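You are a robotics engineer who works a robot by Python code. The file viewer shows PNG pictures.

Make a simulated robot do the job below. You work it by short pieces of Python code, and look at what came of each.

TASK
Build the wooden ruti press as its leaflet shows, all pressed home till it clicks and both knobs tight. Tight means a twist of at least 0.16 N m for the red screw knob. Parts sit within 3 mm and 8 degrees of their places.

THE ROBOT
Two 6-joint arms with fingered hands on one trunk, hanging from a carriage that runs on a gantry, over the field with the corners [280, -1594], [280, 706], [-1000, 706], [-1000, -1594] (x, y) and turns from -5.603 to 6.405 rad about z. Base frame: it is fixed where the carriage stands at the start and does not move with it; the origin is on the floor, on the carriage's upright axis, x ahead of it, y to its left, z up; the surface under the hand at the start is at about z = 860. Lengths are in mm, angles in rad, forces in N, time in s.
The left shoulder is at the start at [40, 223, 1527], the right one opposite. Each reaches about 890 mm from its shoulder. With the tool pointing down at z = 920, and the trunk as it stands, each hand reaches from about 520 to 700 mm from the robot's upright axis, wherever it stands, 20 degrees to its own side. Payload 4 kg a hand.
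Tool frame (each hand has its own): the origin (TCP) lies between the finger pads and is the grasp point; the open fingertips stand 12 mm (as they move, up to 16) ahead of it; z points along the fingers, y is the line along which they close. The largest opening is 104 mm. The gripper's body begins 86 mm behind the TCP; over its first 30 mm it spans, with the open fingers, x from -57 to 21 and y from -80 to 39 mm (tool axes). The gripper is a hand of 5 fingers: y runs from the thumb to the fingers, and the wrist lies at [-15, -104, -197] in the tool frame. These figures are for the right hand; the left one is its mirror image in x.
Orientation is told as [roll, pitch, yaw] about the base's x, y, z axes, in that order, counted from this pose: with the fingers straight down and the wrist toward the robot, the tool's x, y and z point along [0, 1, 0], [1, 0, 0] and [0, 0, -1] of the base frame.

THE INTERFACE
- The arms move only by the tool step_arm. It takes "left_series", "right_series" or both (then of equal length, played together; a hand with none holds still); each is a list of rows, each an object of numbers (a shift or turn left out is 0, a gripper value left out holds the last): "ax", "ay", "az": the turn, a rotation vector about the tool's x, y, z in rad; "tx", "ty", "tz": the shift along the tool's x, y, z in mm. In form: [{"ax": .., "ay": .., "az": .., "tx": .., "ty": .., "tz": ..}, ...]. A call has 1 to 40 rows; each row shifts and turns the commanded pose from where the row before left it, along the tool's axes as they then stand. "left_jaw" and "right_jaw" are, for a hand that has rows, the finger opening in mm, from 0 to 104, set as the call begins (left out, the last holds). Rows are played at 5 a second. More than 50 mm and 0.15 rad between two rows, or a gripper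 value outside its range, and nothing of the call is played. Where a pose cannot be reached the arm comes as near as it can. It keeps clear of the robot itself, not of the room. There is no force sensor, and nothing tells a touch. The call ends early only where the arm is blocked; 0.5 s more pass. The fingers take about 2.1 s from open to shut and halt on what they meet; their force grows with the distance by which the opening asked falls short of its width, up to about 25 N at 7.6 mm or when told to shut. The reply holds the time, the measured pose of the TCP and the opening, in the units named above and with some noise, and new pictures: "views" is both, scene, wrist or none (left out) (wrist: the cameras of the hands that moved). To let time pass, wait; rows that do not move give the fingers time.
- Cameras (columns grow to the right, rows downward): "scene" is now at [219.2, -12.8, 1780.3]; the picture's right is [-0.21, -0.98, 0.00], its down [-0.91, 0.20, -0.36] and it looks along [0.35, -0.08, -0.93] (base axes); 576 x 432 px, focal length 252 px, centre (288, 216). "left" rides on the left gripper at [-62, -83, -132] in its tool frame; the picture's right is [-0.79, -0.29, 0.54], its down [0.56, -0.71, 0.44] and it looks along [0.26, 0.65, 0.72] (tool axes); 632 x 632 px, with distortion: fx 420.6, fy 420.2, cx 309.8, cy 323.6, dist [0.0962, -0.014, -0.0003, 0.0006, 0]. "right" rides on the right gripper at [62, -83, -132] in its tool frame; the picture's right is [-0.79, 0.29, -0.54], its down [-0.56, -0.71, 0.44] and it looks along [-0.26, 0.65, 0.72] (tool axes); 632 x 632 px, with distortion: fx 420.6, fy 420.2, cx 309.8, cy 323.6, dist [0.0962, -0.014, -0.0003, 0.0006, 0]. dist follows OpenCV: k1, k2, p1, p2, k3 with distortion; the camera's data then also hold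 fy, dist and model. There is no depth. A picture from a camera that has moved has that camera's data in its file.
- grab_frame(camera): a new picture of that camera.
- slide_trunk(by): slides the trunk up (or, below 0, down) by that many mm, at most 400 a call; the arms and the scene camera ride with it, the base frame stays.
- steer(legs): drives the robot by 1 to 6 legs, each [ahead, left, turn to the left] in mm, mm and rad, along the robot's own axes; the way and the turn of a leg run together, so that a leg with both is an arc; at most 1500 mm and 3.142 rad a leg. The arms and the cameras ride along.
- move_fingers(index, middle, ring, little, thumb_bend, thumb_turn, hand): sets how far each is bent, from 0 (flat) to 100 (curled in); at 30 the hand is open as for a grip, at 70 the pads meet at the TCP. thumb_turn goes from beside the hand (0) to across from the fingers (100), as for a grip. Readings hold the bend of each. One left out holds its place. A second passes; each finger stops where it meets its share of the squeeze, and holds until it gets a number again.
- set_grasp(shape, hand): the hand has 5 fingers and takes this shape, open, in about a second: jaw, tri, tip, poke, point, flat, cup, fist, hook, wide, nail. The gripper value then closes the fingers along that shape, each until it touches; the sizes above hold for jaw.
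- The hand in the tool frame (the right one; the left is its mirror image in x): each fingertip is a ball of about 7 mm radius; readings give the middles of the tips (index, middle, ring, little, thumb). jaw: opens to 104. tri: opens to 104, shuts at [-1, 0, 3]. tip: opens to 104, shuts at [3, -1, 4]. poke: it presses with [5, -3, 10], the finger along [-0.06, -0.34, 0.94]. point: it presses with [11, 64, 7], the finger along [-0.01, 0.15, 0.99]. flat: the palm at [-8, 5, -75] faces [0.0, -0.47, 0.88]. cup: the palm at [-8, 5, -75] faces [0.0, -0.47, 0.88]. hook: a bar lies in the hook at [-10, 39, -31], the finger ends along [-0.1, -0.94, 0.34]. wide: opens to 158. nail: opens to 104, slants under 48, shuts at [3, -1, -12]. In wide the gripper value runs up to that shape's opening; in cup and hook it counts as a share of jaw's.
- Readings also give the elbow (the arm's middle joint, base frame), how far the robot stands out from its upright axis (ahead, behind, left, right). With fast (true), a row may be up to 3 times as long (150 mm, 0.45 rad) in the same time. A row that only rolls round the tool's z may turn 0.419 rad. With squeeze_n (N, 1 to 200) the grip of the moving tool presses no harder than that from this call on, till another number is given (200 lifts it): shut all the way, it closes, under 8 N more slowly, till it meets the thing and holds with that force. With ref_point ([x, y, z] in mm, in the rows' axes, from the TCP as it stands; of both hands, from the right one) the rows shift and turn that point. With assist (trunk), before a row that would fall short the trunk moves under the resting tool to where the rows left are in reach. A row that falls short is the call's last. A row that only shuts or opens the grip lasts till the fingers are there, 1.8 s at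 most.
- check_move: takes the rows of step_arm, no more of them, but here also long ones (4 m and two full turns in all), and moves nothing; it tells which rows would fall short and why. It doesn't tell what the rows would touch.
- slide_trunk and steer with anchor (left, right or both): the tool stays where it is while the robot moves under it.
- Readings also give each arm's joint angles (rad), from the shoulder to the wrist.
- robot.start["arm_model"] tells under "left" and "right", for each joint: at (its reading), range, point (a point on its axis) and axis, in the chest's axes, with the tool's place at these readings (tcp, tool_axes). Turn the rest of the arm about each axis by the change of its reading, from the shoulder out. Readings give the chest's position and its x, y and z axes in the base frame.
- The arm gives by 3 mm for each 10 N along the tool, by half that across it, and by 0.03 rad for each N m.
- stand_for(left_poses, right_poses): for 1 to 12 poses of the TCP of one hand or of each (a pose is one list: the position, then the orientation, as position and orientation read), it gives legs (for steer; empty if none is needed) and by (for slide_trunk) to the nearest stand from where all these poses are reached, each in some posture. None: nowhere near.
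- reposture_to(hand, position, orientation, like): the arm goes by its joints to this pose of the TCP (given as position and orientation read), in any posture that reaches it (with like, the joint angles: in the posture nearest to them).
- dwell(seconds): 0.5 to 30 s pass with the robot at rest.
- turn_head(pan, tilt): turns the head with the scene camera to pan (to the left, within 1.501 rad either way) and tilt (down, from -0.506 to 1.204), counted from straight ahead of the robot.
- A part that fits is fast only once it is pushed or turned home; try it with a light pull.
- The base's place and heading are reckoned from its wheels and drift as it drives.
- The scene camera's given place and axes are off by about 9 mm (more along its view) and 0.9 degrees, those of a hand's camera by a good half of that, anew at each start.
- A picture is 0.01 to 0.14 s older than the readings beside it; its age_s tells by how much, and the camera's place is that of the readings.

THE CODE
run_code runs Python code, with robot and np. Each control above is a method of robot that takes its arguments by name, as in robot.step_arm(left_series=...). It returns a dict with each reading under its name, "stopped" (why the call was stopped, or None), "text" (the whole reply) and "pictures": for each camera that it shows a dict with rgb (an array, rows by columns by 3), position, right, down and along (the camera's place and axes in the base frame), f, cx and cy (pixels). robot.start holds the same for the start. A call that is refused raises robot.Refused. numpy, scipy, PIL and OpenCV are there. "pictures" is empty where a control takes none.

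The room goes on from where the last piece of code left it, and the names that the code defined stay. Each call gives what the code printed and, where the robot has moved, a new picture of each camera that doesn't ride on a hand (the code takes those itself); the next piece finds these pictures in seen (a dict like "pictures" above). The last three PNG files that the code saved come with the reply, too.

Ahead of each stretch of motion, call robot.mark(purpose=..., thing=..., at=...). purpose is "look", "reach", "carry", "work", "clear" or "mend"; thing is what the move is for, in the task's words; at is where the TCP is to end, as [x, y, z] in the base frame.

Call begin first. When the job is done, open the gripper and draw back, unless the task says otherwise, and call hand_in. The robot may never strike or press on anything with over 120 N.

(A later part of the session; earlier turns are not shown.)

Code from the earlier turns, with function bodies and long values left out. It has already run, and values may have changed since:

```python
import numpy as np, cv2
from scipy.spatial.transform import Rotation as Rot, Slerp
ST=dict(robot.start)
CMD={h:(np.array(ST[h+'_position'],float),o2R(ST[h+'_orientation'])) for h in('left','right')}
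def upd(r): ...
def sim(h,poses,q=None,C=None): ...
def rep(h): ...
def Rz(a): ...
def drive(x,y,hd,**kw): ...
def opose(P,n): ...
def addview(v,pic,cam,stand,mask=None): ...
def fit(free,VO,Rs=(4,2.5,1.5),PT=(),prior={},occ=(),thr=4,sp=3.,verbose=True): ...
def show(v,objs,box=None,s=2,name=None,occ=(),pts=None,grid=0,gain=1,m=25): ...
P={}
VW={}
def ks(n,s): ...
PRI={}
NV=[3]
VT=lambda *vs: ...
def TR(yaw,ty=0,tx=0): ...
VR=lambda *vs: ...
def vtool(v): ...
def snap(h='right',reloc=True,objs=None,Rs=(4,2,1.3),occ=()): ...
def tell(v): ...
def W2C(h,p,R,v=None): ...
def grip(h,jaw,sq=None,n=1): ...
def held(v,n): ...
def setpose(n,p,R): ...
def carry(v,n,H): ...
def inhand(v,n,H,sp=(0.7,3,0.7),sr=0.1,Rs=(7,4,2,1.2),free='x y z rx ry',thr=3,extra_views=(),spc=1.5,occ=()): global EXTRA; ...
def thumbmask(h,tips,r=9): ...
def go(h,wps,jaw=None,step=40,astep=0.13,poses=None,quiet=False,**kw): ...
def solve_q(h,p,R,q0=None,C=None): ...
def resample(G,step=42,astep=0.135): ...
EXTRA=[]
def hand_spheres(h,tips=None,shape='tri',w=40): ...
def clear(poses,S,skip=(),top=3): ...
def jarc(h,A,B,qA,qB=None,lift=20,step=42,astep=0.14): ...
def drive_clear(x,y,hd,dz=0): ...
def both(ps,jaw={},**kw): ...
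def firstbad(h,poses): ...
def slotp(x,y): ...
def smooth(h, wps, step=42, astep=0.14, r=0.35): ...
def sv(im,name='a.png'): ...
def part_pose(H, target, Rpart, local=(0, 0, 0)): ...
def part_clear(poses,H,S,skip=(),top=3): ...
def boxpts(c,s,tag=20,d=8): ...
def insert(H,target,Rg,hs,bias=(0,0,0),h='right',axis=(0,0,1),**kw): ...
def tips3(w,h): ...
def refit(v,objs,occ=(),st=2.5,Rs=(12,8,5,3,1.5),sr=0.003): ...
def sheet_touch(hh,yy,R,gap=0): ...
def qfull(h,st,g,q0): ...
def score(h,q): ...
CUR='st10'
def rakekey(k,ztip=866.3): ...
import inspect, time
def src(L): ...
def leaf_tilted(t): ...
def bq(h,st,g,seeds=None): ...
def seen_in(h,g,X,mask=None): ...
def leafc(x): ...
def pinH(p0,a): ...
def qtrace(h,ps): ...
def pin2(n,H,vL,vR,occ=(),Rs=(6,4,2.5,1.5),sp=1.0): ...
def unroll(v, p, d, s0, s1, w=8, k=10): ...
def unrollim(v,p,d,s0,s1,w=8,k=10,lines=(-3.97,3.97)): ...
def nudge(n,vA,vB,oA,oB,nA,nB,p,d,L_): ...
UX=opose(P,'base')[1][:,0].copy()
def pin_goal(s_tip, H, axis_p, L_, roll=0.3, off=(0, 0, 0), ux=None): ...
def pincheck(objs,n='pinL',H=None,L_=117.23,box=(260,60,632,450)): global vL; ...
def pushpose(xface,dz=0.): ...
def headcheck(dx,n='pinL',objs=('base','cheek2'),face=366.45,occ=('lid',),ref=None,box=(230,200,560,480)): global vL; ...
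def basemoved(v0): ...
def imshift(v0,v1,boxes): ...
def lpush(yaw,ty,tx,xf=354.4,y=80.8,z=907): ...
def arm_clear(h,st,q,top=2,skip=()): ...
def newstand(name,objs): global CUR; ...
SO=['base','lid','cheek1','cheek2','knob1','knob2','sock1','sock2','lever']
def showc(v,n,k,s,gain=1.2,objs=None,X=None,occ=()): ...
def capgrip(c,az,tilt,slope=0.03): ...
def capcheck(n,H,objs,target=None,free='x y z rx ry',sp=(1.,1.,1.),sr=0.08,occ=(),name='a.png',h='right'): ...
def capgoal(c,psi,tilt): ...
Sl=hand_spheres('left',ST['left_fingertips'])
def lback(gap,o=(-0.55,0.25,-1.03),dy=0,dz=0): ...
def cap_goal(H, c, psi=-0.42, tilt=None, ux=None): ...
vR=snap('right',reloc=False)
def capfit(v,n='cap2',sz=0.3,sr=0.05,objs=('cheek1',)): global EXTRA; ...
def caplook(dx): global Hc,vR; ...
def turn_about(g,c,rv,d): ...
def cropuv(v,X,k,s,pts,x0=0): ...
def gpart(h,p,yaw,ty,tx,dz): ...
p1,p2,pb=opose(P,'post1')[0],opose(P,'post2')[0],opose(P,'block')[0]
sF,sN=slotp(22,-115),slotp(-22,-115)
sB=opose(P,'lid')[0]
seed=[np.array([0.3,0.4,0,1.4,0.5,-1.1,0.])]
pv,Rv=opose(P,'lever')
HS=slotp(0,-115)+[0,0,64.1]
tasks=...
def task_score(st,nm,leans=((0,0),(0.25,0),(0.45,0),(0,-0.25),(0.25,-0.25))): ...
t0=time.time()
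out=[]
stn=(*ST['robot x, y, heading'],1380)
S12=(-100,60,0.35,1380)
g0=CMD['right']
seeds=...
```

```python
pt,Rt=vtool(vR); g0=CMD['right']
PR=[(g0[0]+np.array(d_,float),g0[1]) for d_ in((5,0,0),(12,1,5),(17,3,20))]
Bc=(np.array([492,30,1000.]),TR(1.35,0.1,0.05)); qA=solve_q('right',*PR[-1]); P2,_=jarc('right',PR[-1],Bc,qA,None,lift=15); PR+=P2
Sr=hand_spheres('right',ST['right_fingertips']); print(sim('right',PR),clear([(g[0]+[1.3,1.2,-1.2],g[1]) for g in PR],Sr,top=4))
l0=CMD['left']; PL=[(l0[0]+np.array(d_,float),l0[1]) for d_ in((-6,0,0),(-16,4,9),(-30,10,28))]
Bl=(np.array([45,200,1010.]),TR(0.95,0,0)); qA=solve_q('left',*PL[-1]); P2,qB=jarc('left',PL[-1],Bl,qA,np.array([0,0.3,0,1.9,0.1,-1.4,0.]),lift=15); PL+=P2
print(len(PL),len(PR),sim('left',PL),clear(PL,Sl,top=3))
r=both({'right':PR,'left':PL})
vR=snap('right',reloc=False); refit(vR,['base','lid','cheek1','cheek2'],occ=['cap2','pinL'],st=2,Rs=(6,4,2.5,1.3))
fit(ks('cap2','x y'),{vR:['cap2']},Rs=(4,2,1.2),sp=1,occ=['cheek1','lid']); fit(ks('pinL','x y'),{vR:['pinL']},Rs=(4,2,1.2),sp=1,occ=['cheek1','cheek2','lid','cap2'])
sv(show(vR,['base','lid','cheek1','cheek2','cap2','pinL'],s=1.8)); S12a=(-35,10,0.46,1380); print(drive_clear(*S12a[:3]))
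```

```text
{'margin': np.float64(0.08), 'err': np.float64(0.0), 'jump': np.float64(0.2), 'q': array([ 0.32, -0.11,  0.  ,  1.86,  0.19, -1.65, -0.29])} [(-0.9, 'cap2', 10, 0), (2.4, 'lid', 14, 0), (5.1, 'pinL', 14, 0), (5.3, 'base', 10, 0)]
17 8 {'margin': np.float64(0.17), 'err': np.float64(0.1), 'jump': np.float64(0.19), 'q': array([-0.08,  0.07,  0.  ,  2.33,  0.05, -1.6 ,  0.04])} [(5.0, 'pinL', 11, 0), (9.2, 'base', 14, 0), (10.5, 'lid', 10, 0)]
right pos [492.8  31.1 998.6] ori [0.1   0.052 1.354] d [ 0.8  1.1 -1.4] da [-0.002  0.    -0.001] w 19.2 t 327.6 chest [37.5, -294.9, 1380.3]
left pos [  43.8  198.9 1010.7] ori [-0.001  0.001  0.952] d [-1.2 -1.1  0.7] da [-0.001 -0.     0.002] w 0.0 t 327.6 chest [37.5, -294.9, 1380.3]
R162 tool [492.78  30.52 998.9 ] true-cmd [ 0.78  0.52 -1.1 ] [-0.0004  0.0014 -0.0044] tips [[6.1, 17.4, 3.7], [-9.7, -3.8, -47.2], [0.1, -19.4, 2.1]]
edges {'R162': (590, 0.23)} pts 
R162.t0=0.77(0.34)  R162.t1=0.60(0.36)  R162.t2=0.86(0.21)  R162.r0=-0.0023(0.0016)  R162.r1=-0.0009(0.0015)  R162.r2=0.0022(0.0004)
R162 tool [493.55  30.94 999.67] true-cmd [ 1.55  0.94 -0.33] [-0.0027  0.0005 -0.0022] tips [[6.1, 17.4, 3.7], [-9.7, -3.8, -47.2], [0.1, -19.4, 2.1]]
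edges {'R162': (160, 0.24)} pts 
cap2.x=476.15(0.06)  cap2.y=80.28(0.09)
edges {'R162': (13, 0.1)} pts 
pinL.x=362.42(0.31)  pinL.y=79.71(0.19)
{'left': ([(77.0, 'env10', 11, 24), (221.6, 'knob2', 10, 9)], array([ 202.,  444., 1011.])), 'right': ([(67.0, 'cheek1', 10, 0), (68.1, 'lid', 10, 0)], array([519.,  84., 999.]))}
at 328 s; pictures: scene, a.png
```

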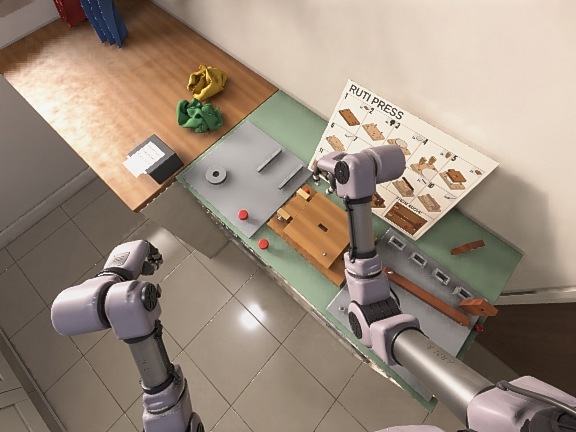

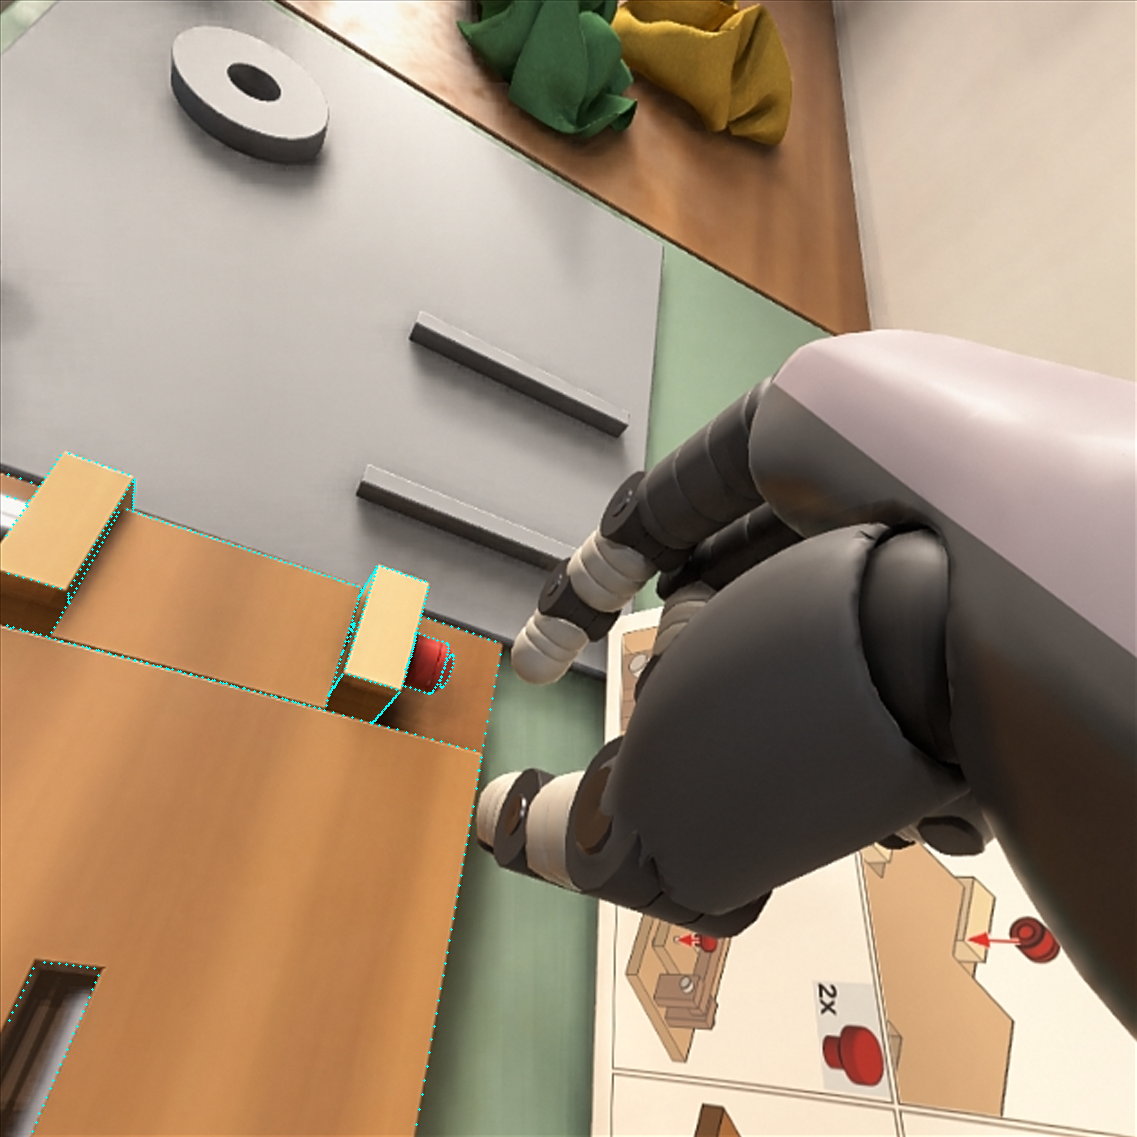

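```python
setpose('pinL',*pinH(np.array([366.4,80.4,906.8]),-UX))
gP=gpart('right',p1,0.953,0,0,71)
robot.mark(purpose='reach',thing='first dark post',at=[float(v) for v in gP[0]])
r=drive(*S12a[:3]); rep('right'); rep('left')
r=upd(robot.set_grasp(shape='tri',hand='right'))
vS=newstand('st12',SO); stn=(*ST['robot x, y, heading'],1380)
fit(ks('post1','x y a'),{vS:['post1'],'L155':['post1']},Rs=(3,2,1.3),sp=2); p1=opose(P,'post1')[0]
sv(show(vS,SO+['post1','post2','block','cap1','pinS'],box=(200,80,520,340),s=4.2))
```

```text
None [-38.1, 7.7, 0.464] [-36.2, 7.4, 1380.7]
right pos [518.1  82.9 999.7] ori [0.101 0.051 0.864] d [0. 0. 0.] da [0. 0. 0.] w 19.2 t 331.0 chest [-36.2, 7.4, 1380.7]
left pos [ 201.1  442.4 1012. ] ori [0.    0.003 0.46 ] d [0. 0. 0.] da [0. 0. 0.] w 0.0 t 331.0 chest [-36.2, 7.4, 1380.7]
edges {'S163': (394, 0.18)} pts 
st12.x=-0.45(0.25)  st12.y=-0.32(0.24)  st12.a=-0.0005(0.0010)
edges {'S163': (56, 0.39), 'L155': (125, 0.19)} pts 
post1.x=651.05(0.78)  post1.y=-381.70(0.64)  post1.a=-2.1745(0.0063)
at 333 s; pictures: scene, a.png
```

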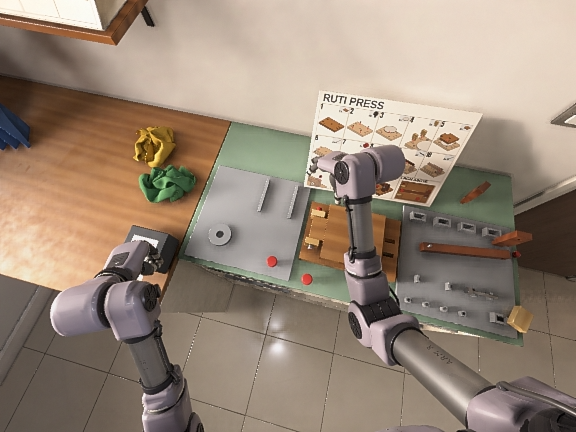

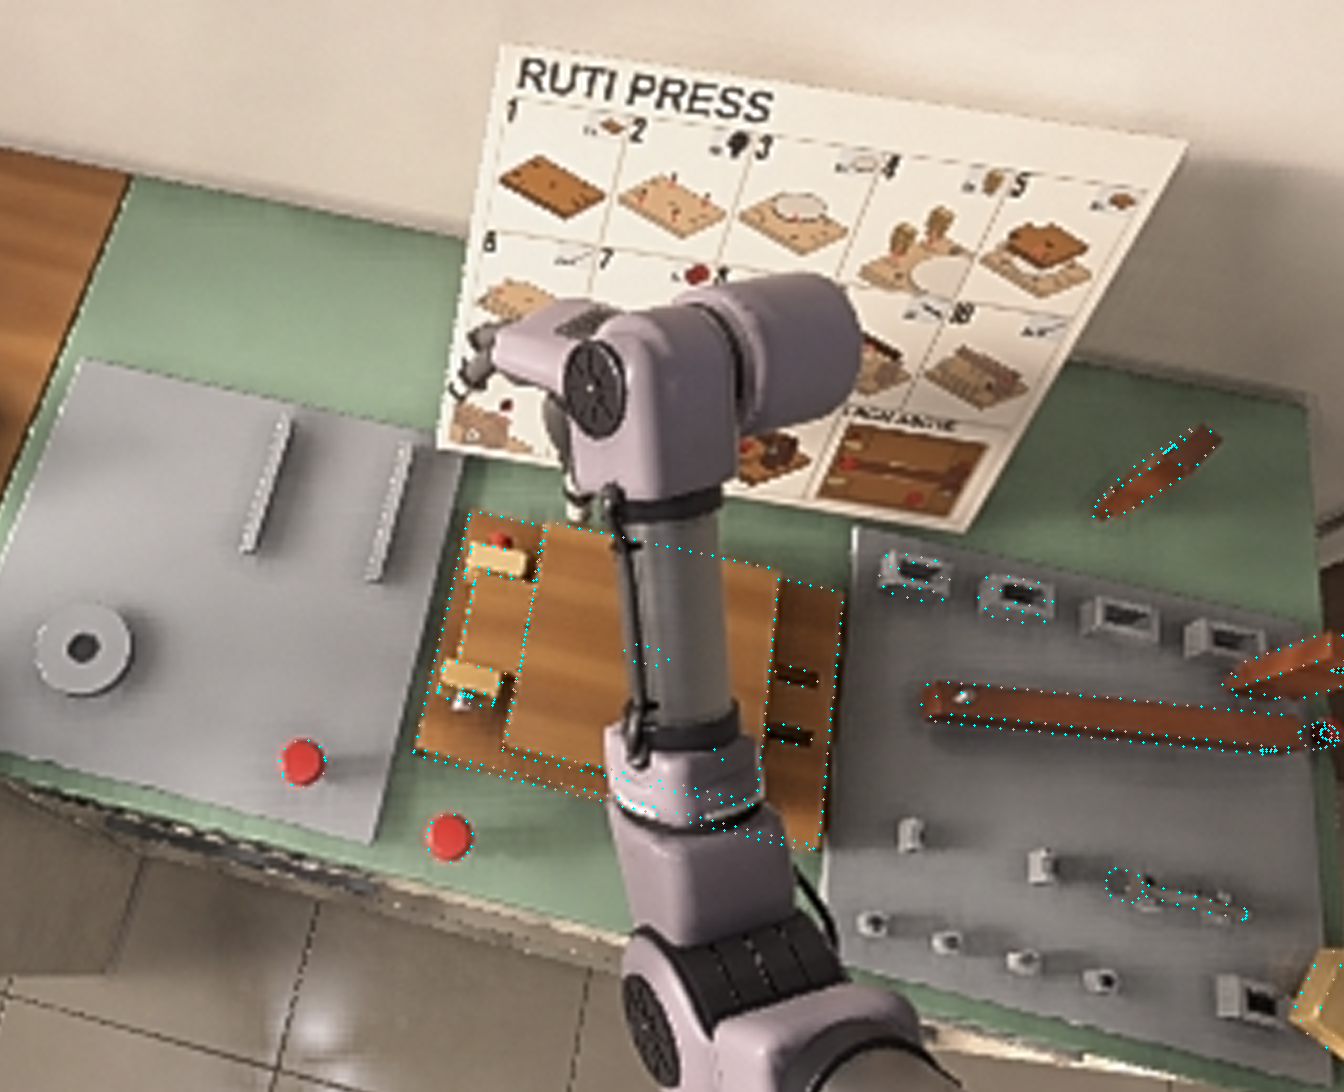

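```python
YP=P['post1.a']+np.pi
w=[(np.array([535,-200,1008.]),TR(0.8,0,0)),(np.array([615,-360,1005.]),TR(YP-0.03,0,0)),gpart('right',p1,YP,0,0,71+28)]
PR=smooth('right',w); PR=PR[:-1]+[(PR[-2][0]*0.3+PR[-1][0]*0.7,PR[-1][1]),PR[-1]]
dense=resample([CMD['right']]+PR,8,0.04); So=hand_spheres('right',ST['right_fingertips']); S34=hand_spheres('right',tips3(36,'right'))
print(len(PR),sim('right',PR),clear(dense[:30],So,top=2),clear(dense[30:],S34,top=3))
r=go('right',None,poses=PR,jaw=36)
vR=snap('right',reloc=False); sv(show(vR,['post1','leaf','sock1','sock2','sock3'],s=1.8))
```

```text
14 {'margin': np.float64(0.18), 'err': np.float64(69.3), 'jump': np.float64(1.01), 'q': array([ 0.2 ,  1.09,  0.  ,  1.13,  1.58, -1.17, -1.  ])} [(69.1, 'leaf', 11, 0), (73.2, 'lid', 14, 0)] [(17.9, 'post1', 14, 33), (51.5, 'leaf', 1, 21), (68.0, 'env1', 3, 33)]
Traceback (most recent call last):
  File "code288", line 7, in <module>
    r=go('right',None,poses=PR,jaw=36)
  File "code33", line 9, in go
    a={h+'_series':to_rows(*CMD[h],ch)}; precheck(a)
                                         ~~~~~~~~^^^
  File "code33", line 4, in precheck
    if 'every row is in reach' not in t: raise Exception(t[:600])
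                                         ^^^^^^^^^^^^^^^^^^^^^^^^
Exception: right hand would fall short: row 8, 9, 10, 11, 12 (row 8: the arm can't take that pose from this posture; short by 31.0 mm and 0.017 rad; another posture of the arm reaches the last pose; with assist the robot looks for a place from which the rows are in reach)
right fingertips at the last pose, as now bent (base frame): [[675.0, -326.0, 978.0], [693.0, -337.0, 977.0], [669.0, -401.0, 1036.0], [680.0, -412.0, 1043.0], [618.0, -429.0, 980.0]]
at 335 s; pictures: scene
```

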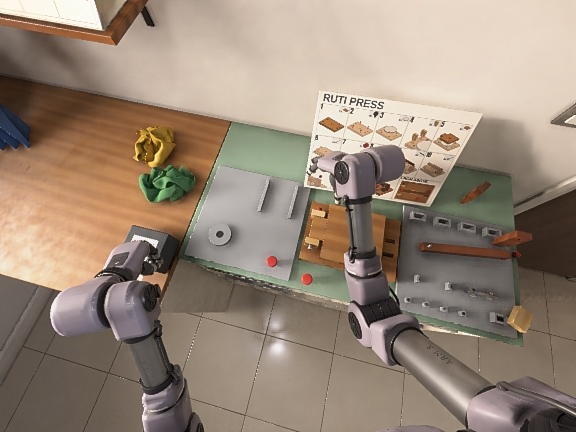

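```python
qtrace('right',PR)
Bc=gpart('right',p1,YP,0,0,71+36); qA=np.array(ST['right_joint angles'])
P2,qB=jarc('right',CMD['right'],Bc,qA,np.array([0.2,1.09,0,1.13,1.58,-1.17,-1.0]),lift=10); qtrace('right',P2)
```

```text
[[ 520.     44.   1001.      0.27   -0.      1.93    0.28   -1.65   -0.26    0.18    0.  ]
 [ 523.      5.   1002.      0.21    0.14    2.      0.4    -1.63   -0.2     0.32    0.  ]
 [ 525.    -34.   1003.      0.14    0.3     2.05    0.52   -1.58   -0.14    0.43    0.  ]
 [ 527.    -73.   1004.      0.06    0.48    2.09    0.65   -1.47   -0.06    0.42    0.  ]
 [ 530.   -112.   1005.     -0.04    0.69    2.12    0.77   -1.31    0.02    0.4     0.  ]
 [ 532.   -150.   1007.     -0.19    0.94    2.12    0.88   -1.08    0.11    0.39    0.  ]
 [ 535.   -189.   1008.     -0.45    1.31    2.1     0.94   -0.68    0.3     0.41    0.  ]
 [ 548.   -226.   1008.     -0.58    1.55    2.05    1.2    -0.41    0.15    0.47   36.3 ]
 [ 565.   -261.   1007.     -0.55    1.57    1.93    1.44   -0.41   -0.08    0.58   32.8 ]
 [ 583.   -296.   1006.     -0.69    1.85    1.7     2.45   -0.23   -0.9     0.41   28.1 ]
 [ 600.   -331.   1006.     -0.53    1.64    1.58    2.18   -0.5    -0.85    0.62    0.  ]
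 [ 622.   -362.   1000.     -0.14    1.31    1.41    1.81   -0.9    -0.84    1.01    0.  ]
 [ 642.   -375.    988.      0.11    1.14    1.22    1.64   -1.11   -0.95    0.9     0.  ]
 [ 651.   -380.    982.      0.2     1.09    1.13    1.58   -1.17   -1.      0.84    0.  ]]
[[ 529.     44.   1002.      0.26    0.01    1.94    0.3    -1.61   -0.35    0.19    0.  ]
 [ 541.      4.   1003.      0.22    0.15    1.98    0.42   -1.57   -0.41    0.33    0.  ]
 [ 552.    -35.   1004.      0.18    0.3     2.      0.54   -1.53   -0.47    0.48    0.  ]
 [ 563.    -75.   1005.      0.15    0.45    2.      0.66   -1.48   -0.53    0.52    0.  ]
 [ 575.   -114.   1005.      0.13    0.59    1.97    0.79   -1.44   -0.59    0.54    0.  ]
 [ 586.   -153.   1005.      0.12    0.72    1.92    0.91   -1.4    -0.65    0.6     0.  ]
 [ 597.   -193.   1004.      0.11    0.84    1.84    1.03   -1.36   -0.7     0.64    0.  ]
 [ 609.   -232.   1002.      0.11    0.93    1.74    1.15   -1.32   -0.76    0.69    0.  ]
 [ 620.   -271.    999.      0.11    1.      1.62    1.27   -1.28   -0.82    0.73    0.  ]
 [ 631.   -311.    996.      0.13    1.06    1.47    1.39   -1.24   -0.88    0.77    0.  ]
 [ 642.   -349.    993.      0.16    1.09    1.31    1.5    -1.2    -0.94    0.81    0.  ]
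 [ 651.   -380.    990.      0.19    1.11    1.15    1.6    -1.17   -0.99    0.84    0.  ]]
at 335 s; pictures: none, as the robot has not moved
```

```python
n_=len(P2); PR=[(g[0]+np.array([-25*np.sin(np.pi*(i+1)/n_),0,0]),g[1]) for i,g in enumerate(P2)]
gh=gpart('right',p1,YP,0,0,71+27); PR+= [gh]
dense=resample([CMD['right']]+PR,8,0.04)
print(len(PR),sim('right',PR),clear(dense[:30],So,top=2),clear(dense[30:],S34,top=3))
r=go('right',None,poses=PR,jaw=36)
vR=snap('right',reloc=False); sv(show(vR,['post1','leaf','sock1','sock2','sock3'],s=1.8))
```

```text
13 {'margin': np.float64(0.18), 'err': np.float64(0.1), 'jump': np.float64(0.19), 'q': array([ 0.2 ,  1.09,  0.  ,  1.13,  1.58, -1.17, -1.  ])} [(59.4, 'leaf', 11, 29), (71.8, 'lid', 14, 4)] [(17.1, 'post1', 14, 31), (25.3, 'leaf', 3, 18), (68.0, 'env1', 3, 30)]
right pos [ 652.5 -378.9  981.1] ori [ 0.002 -0.001  0.969] d [ 1.2  1.4 -0.2] da [0.002 0.001 0.002] w 34.6 t 340.6 chest [-36.2, 7.6, 1380.7]
R164 tool [ 650.53 -380.8   979.52] true-cmd [-0.77 -0.51 -1.76] [0.0009 0.0001 0.0016] tips [[7.9, 23.7, 4.2], [-10.3, 25.6, 3.7], [0.2, -25.3, 3.3]]
at 341 s; pictures: scene, a.png
```

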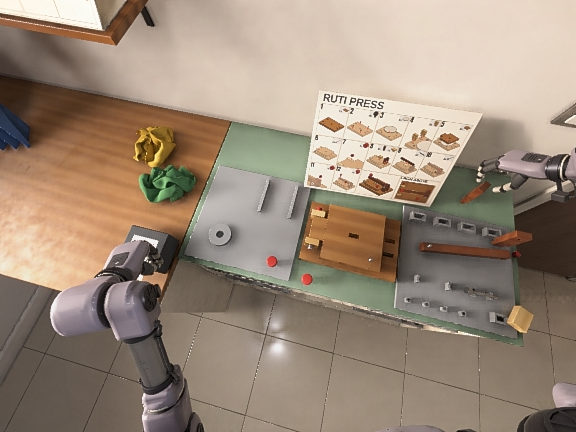

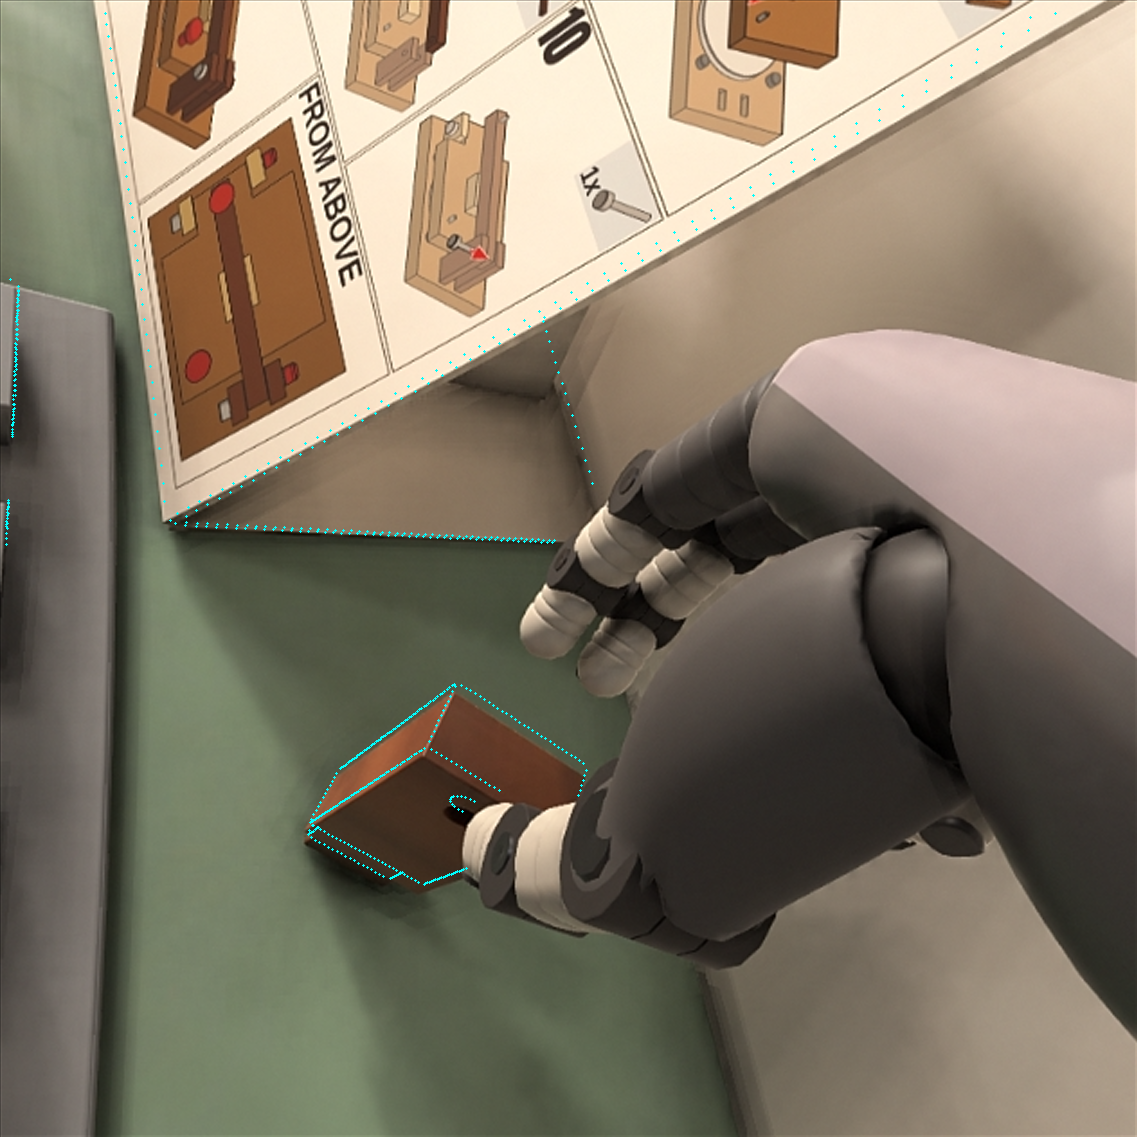

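```python
for i_ in range(3): PRI[vR+'.t%d'%i_]=((1.2,0,0)[i_],1.2); PRI[vR+'.r%d'%i_]=(0,0.002)
m0=VW[vR]['mask']
fit(ks('post1','x y a')+VT(vR)+VR(vR),{vR:['post1','sock1','sock2']},Rs=(8,5,3,1.5),sp=2,prior={**PRI,'post1.x':(651,1),'post1.y':(-381.7,1)}); tell(vR)
sv(showc(vR,'post1',100,5,1.3,X=p1+[0,0,50]),'b.png')
p1=opose(P,'post1')[0]; YP=P['post1.a']+np.pi
r=go('right',None,poses=[W2C('right',*gpart('right',p1,YP,0,0,71+z)) for z in(14,4,0)])
grip('right',0,20)
vR=snap('right',reloc=False)
for i_ in range(3): P[vR+'.t%d'%i_]=P[LAST_prev+'.t%d'%i_] if 'LAST_prev' in globals() else P['R164.t%d'%i_]
tell(vR); H0=held(vR,'post1'); Hq,im=inhand(vR,'post1',H0,sp=(1.5,1.5,1.),sr=0.04,free='x y z a rx ry'); sv(im)
```

```text
edges {'R164': (409, 0.12)} pts 
post1.x=650.20(0.28)  post1.y=-382.63(0.51)  post1.a=-2.1874(0.0030)  R164.t0=0.80(0.40)  R164.t1=1.37(0.61)  R164.t2=0.52(0.27)  R164.r0=0.0002(0.0010)  R164.r1=0.0009(0.0013)  R164.r2=-0.0011(0.0016)
R164 tool [ 651.25 -379.52  979.96] true-cmd [-0.05  0.78 -1.32] [0.0011 0.001  0.0004] tips [[7.9, 23.7, 4.2], [-10.3, 25.6, 3.7], [0.2, -25.3, 3.3]]
right pos [ 650.2 -381.6  955. ] ori [ 0.003 -0.003  0.953] d [-0.3  0.4 -0.6] da [ 0.005  0.002 -0.001] w 34.6 t 344.4 chest [-36.3, 7.7, 1380.7]
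grip None 11.2 [[7.3, 10.8, 4.1], [-9.6, 13.1, 4.3], [-0.5, -15.4, 2.5]] t 345.9
R165 tool [ 650.74 -381.05  955.09] true-cmd [ 0.23  0.94 -0.51] [ 0.0042 -0.001  -0.0018] tips [[7.3, 10.8, 4.1], [-9.6, 13.1, 4.3], [-0.5, -15.4, 2.5]]
R165 tool [ 651.55 -379.68  955.62] true-cmd [1.04 2.32 0.02] [ 0.0042 -0.001  -0.0018] tips [[7.3, 10.8, 4.1], [-9.6, 13.1, 4.3], [-0.5, -15.4, 2.5]]
edges {'R165': (395, 0.21)} pts 
post1.x=650.41(0.13)  post1.y=-382.30(0.06)  post1.z=880.51(0.31)  post1.a=-2.2000(0.0023)  post1.rx=-0.0192(0.0012)  post1.ry=0.0244(0.0016)
in hand [-0.61 -3.07 75.09] axis [-0.009  0.033 -0.999] change [ 0.01  0.39 -0.83] [1.7 0.5 0.7]
at 347 s; pictures: scene, b.png, a.png
```

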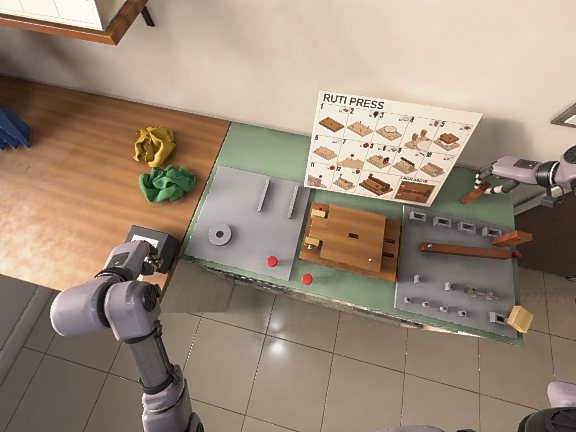

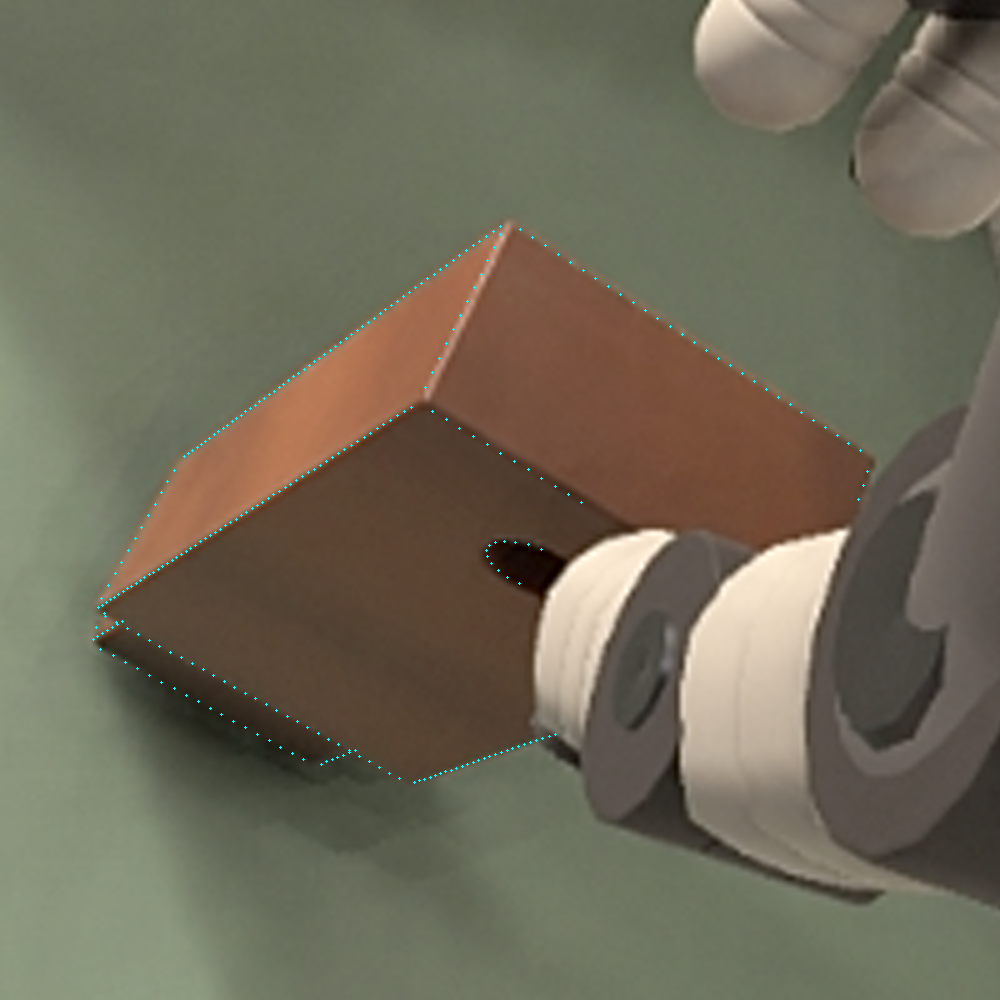

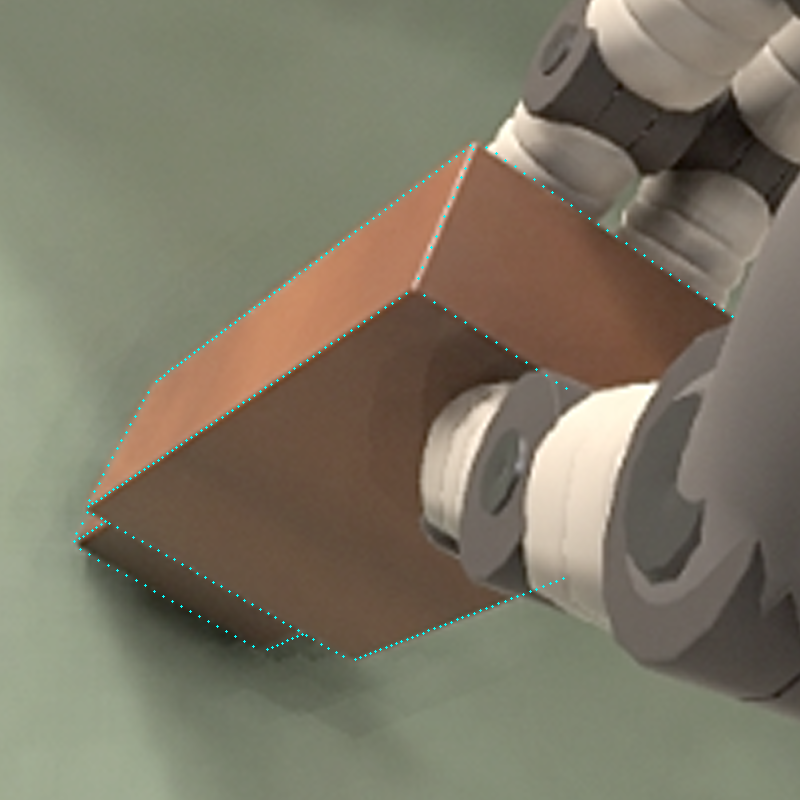

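```python
RB=opose(P,'base')[1]; Rg=RB@Rz(np.pi); pt,Rt=vtool(vR)
Spost=np.vstack([boxpts((0,0,40),(17.6,39.4,79.5)),boxpts((0,0,-10),(12,30,20),21,5)])
up=[W2C('right',pt+[0,0,z],Rt) for z in(6,22)]; A=W2C('right',pt+[-18,4,46],Rt)
Bc=W2C('right',*part_pose(Hq,sF+[6,-22,46],Rg)); qA=solve_q('right',*A)
P2,qB=jarc('right',A,Bc,qA,np.array([0.3,0.3,0,1.9,0.4,-1.4,0.3]),lift=10)
PR=up+[A]+P2+[W2C('right',*part_pose(Hq,sF+d_,Rg)) for d_ in([1.5,-6,33],[0,0,25.5])]
dense=resample([CMD['right']]+PR,6,0.04); Sr=hand_spheres('right',ST['right_fingertips'])
print(len(PR),sim('right',PR),firstbad('right',PR),clear(dense,Sr,skip=['post1'],top=3),part_clear(dense[4:],Hq,Spost,skip=['post1'],top=4))
```

```text
18 {'margin': np.float64(0.1), 'err': np.float64(0.0), 'jump': np.float64(0.25), 'q': array([-0.32,  0.25,  0.  ,  2.36, -0.14, -1.46,  0.57])} (None, '') [(60.0, 'leaf', 2, 19), (61.6, 'lid', 10, 66), (68.9, 'env1', 3, 0)] [(5.4, 'base', 21, 62), (12.2, 'lid', 20, 62), (23.4, 'disc', 21, 62), (28.5, 'env0', 21, 0)]
at 349 s; pictures: scene
```

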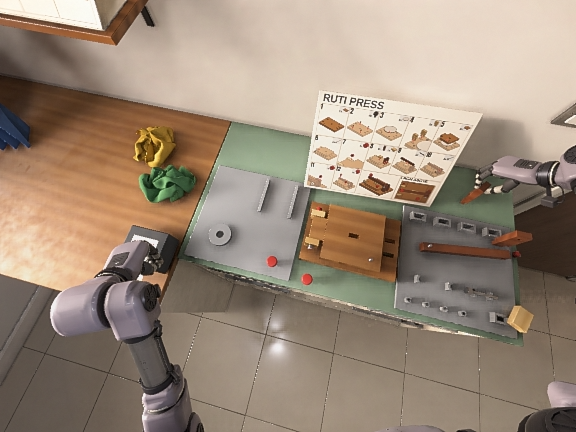

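```python
PR[-1]=W2C('right',*part_pose(Hq,sF+[0,0,26.5],Rg))
robot.mark(purpose='carry',thing='first dark post',at=[float(v) for v in part_pose(Hq,sF,Rg)[0]])
r=go('right',None,poses=PR)
def check2(n,H,objs,target,Rg,occ=(),local=(0,0,-19.6),sp=(1.,1.,1.),sr=0.04,h='right'):
    v=snap(h,reloc=False); carry(v,n,H); refit(v,objs,occ=[n,*occ],st=2,Rs=(7,4,2.5,1.3))
    H2,im=inhand(v,n,H,sp=sp,sr=sr,free='x y z a rx ry'); p,R=opose(P,n)
    print('error to goal: point',(p+R@np.array(local,float)-target).round(2),'rot',Rot.from_matrix(R@Rg.T).as_rotvec().round(3))
    sv(np.hstack([im,cv2.resize(show(v,objs+[n],s=1.3,occ=[n,*occ]),(im.shape[0],im.shape[0]))])); return v,H2
vR,Hq=check2('post1',Hq,['base','lid','sock1'],sF,Rg)
```

```text
right pos [ 440.3 -149.9  988.6] ori [-0.012 -0.035  0.015] d [-1.2 -0.1 -0.3] da [ 0.001 -0.003  0.005] w 9.7 t 353.5 chest [-36.2, 7.7, 1380.7]
R166 tool [ 440.29 -149.91  988.62] true-cmd [-1.17 -0.15 -0.32] [ 0.0004 -0.0043  0.0011] tips [[7.3, 10.8, 4.1], [-10.3, 11.7, 4.5], [-0.5, -15.4, 2.5]]
edges {'R166': (229, 0.18)} pts 
R166.t0=0.24(0.51)  R166.t1=-0.38(0.34)  R166.t2=0.40(0.32)  R166.r0=0.0025(0.0014)  R166.r1=-0.0008(0.0023)  R166.r2=0.0023(0.0011)
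R166 tool [ 440.78 -149.77  988.94] true-cmd [-0.69 -0.01 -0.  ] [ 0.0029 -0.0051  0.0034] tips [[7.3, 10.8, 4.1], [-10.3, 11.7, 4.5], [-0.5, -15.4, 2.5]]
edges {'R166': (387, 0.16)} pts 
post1.x=440.52(0.12)  post1.y=-150.49(0.09)  post1.z=914.44(0.29)  post1.a=-3.1271(0.0023)  post1.rx=0.0050(0.0011)  post1.ry=-0.0199(0.0014)
in hand [ 0.02 -3.06 74.44] axis [-0.015  0.018 -1.   ] change [ 0.63  0.01 -0.65] [-0.9  0.4 -0.6]
error to goal: point [-1.05 -1.69  7.54] rot [ 0.005 -0.02   0.016]
at 354 s; pictures: scene, a.png
```

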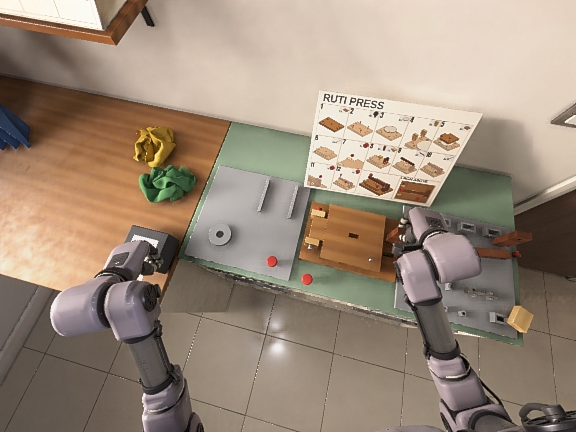

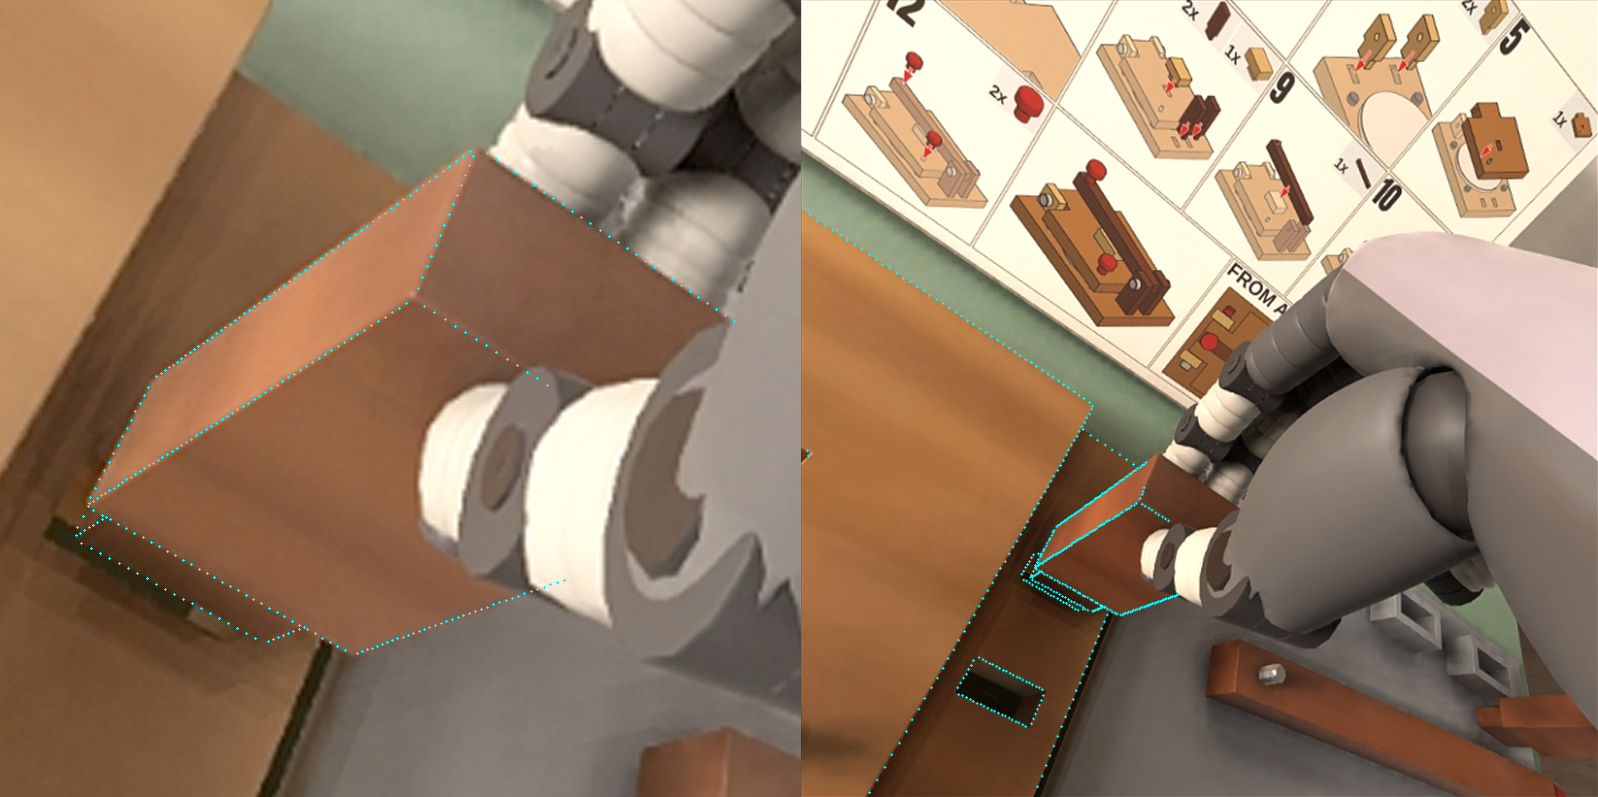

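```python
bias=np.array([0.2,0,0])
r=insert(Hq,sF,Rg,[23.5,21.3,21.3],bias)
vR,Hq=check2('post1',Hq,['base','lid','sock2','sock3','lever'],sF,Rg,sp=(0.6,0.6,0.6),sr=0.02)
```

```text
right pos [ 443.8 -147.1  983. ] ori [-0.022 -0.009 -0.004] d [-0.8  0.5 -0.1] da [-0.004  0.004  0.002] w 9.2 t 357.0 chest [-36.5, 7.6, 1380.7]
R167 tool [ 444.21 -148.94  982.46] true-cmd [-0.39 -1.31 -0.62] [-0.0025  0.0018 -0.0001] tips [[7.3, 10.8, 4.1], [-10.3, 11.7, 4.5], [-0.5, -15.4, 2.5]]
edges {'R167': (460, 0.23)} pts 
R167.t0=-0.30(0.34)  R167.t1=0.75(0.14)  R167.t2=0.57(0.26)  R167.r0=0.0021(0.0006)  R167.r1=-0.0007(0.0016)  R167.r2=0.0013(0.0003)
R167 tool [ 444.08 -147.82  982.96] true-cmd [-0.52 -0.19 -0.12] [-0.0004  0.0011  0.0013] tips [[7.3, 10.8, 4.1], [-10.3, 11.7, 4.5], [-0.5, -15.4, 2.5]]
edges {'R167': (399, 0.2)} pts 
post1.x=441.66(0.10)  post1.y=-148.05(0.09)  post1.z=908.28(0.28)  post1.a=3.1304(0.0024)  post1.rx=0.0101(0.0011)  post1.ry=0.0098(0.0015)
in hand [ 1.09 -3.27 74.64] axis [-0.028  0.021 -0.999] change [ 1.07 -0.21  0.2 ] [0.2 0.8 0.4]
error to goal: point [-0.49  0.85  1.37] rot [ 0.01   0.01  -0.009]
at 358 s; pictures: scene, a.png
```

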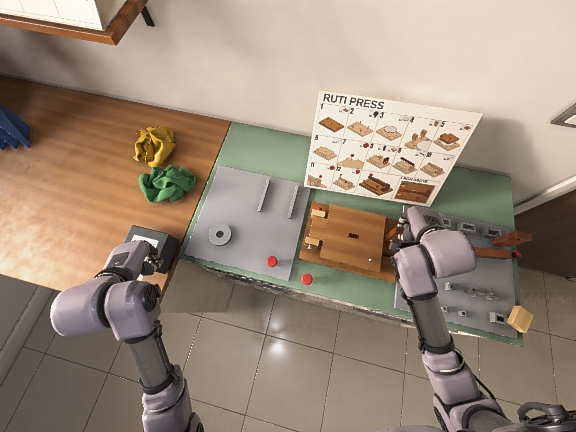

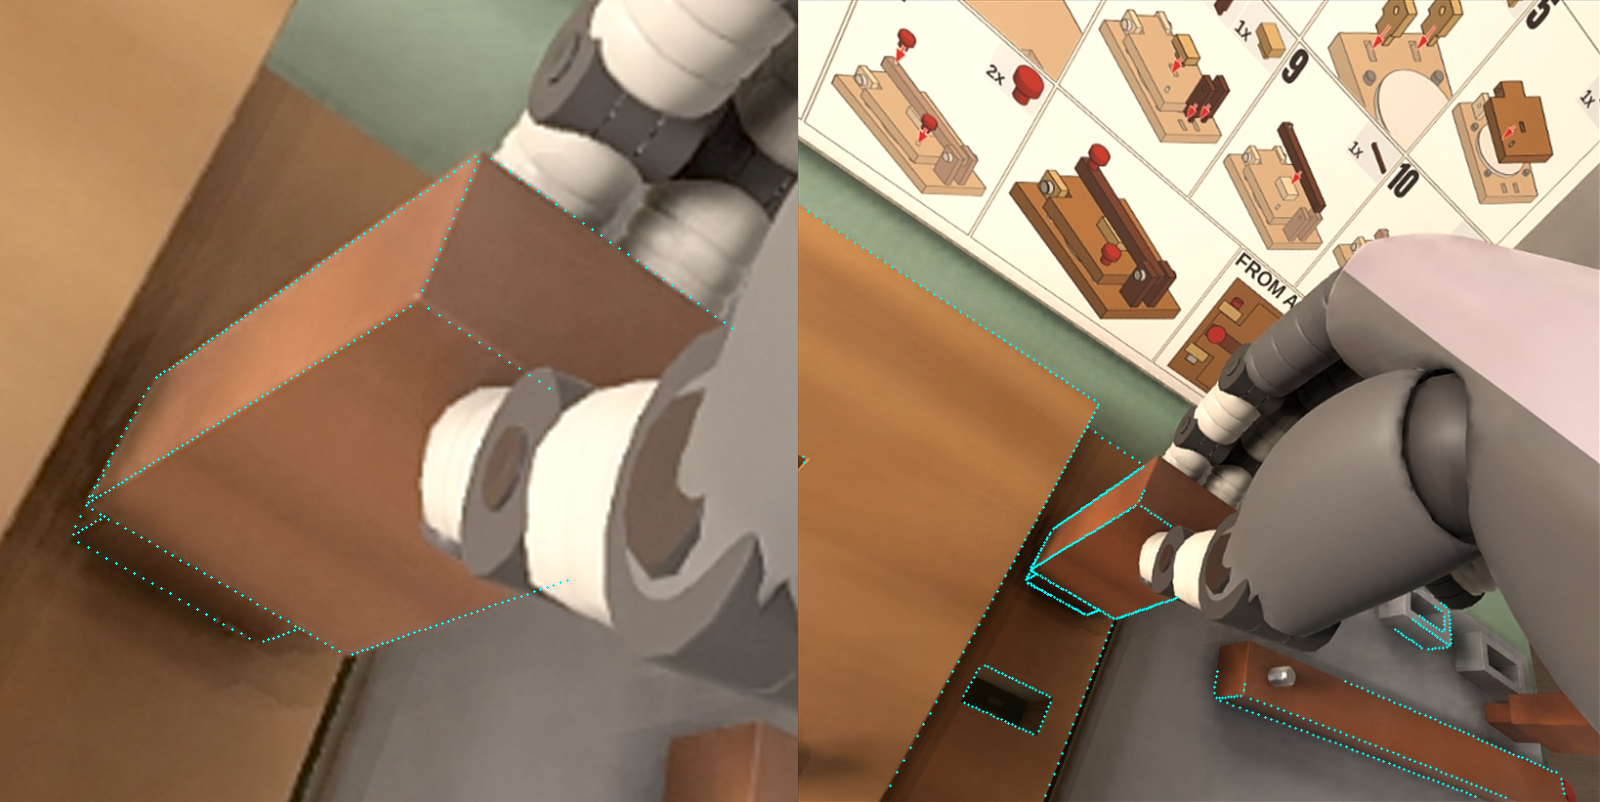

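```python
def quick_inhand(n,H,vref,h='right',sp=(0.8,0.4,0.4),sr=0.02):
    # the hand has not moved since vref: reuse that view's pose, refit only the held part
    NV[0]+=1; v=h[0].upper()+str(NV[0]); r=robot.grab_frame(camera=h); t0=time.time()
    VW[v]=dict(VW[vref]); VW[v]['pic']=dict(VW[vref]['pic']); VW[v]['pic']['rgb']=r['pictures'][h]['rgb']
    for k in list(VW[v]):
        if k not in('pic','cam','stand','mask','tips','cmd','read'): print('extra key',k)
    return v,r,t0
print(list(VW[vR].keys()), list(VW[vR]['pic'].keys())); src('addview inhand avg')
```

```text
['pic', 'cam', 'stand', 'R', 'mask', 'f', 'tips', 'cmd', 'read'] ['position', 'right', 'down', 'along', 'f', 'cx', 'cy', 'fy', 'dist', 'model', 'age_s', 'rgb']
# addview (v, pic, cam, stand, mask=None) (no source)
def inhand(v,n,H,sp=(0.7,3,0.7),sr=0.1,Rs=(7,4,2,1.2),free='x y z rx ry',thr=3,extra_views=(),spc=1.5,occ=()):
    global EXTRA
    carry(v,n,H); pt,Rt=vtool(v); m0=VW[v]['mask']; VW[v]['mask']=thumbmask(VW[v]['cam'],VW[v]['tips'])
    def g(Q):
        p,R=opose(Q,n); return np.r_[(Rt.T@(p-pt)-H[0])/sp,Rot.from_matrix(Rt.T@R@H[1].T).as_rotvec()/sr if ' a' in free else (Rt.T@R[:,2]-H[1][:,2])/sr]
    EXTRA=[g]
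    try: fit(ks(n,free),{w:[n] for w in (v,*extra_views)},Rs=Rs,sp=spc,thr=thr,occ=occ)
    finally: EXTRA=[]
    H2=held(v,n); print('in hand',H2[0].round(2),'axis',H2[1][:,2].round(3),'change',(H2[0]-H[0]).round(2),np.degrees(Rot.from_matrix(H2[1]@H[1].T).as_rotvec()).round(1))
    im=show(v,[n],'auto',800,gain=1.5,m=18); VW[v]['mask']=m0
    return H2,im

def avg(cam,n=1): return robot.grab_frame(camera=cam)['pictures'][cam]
at 358 s; pictures: none, as the robot has not moved
```

```python
def fastfit(v,n,H,sp=(1.0,0.3,0.3),sr=0.02,Rs=(4,1.5)):
    global EXTRA
    carry(v,n,H); pt,Rt=vtool(v); m0=VW[v]['mask']; VW[v]['mask']=TMASK
    def g(Q_):
        p,R=opose(Q_,n); return np.r_[(Rt.T@(p-pt)-H[0])/sp,Rot.from_matrix(Rt.T@R@H[1].T).as_rotvec()/sr]
    EXTRA=[g]
    try: fit(ks(n,'x y z a rx ry'),{v:[n]},Rs=Rs,sp=3,thr=3,verbose=False)
    finally: EXTRA=[]; VW[v]['mask']=m0
    return held(v,n)
TMASK=thumbmask('right',VW[vR]['tips'])
t0=time.time(); Ht=fastfit(vR,'post1',Hq); print(time.time()-t0,Ht[0].round(2),Hq[0].round(2))
t0=time.time(); addview('tmp',VW[vR]['pic'],'right',CUR,VW[vR]['mask']); print(time.time()-t0)
```

```text
0.11726188659667969 [ 1.09 -3.33 74.59] [ 1.09 -3.27 74.64]
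0.010804414749145508
at 358 s; pictures: none, as the robot has not moved
```

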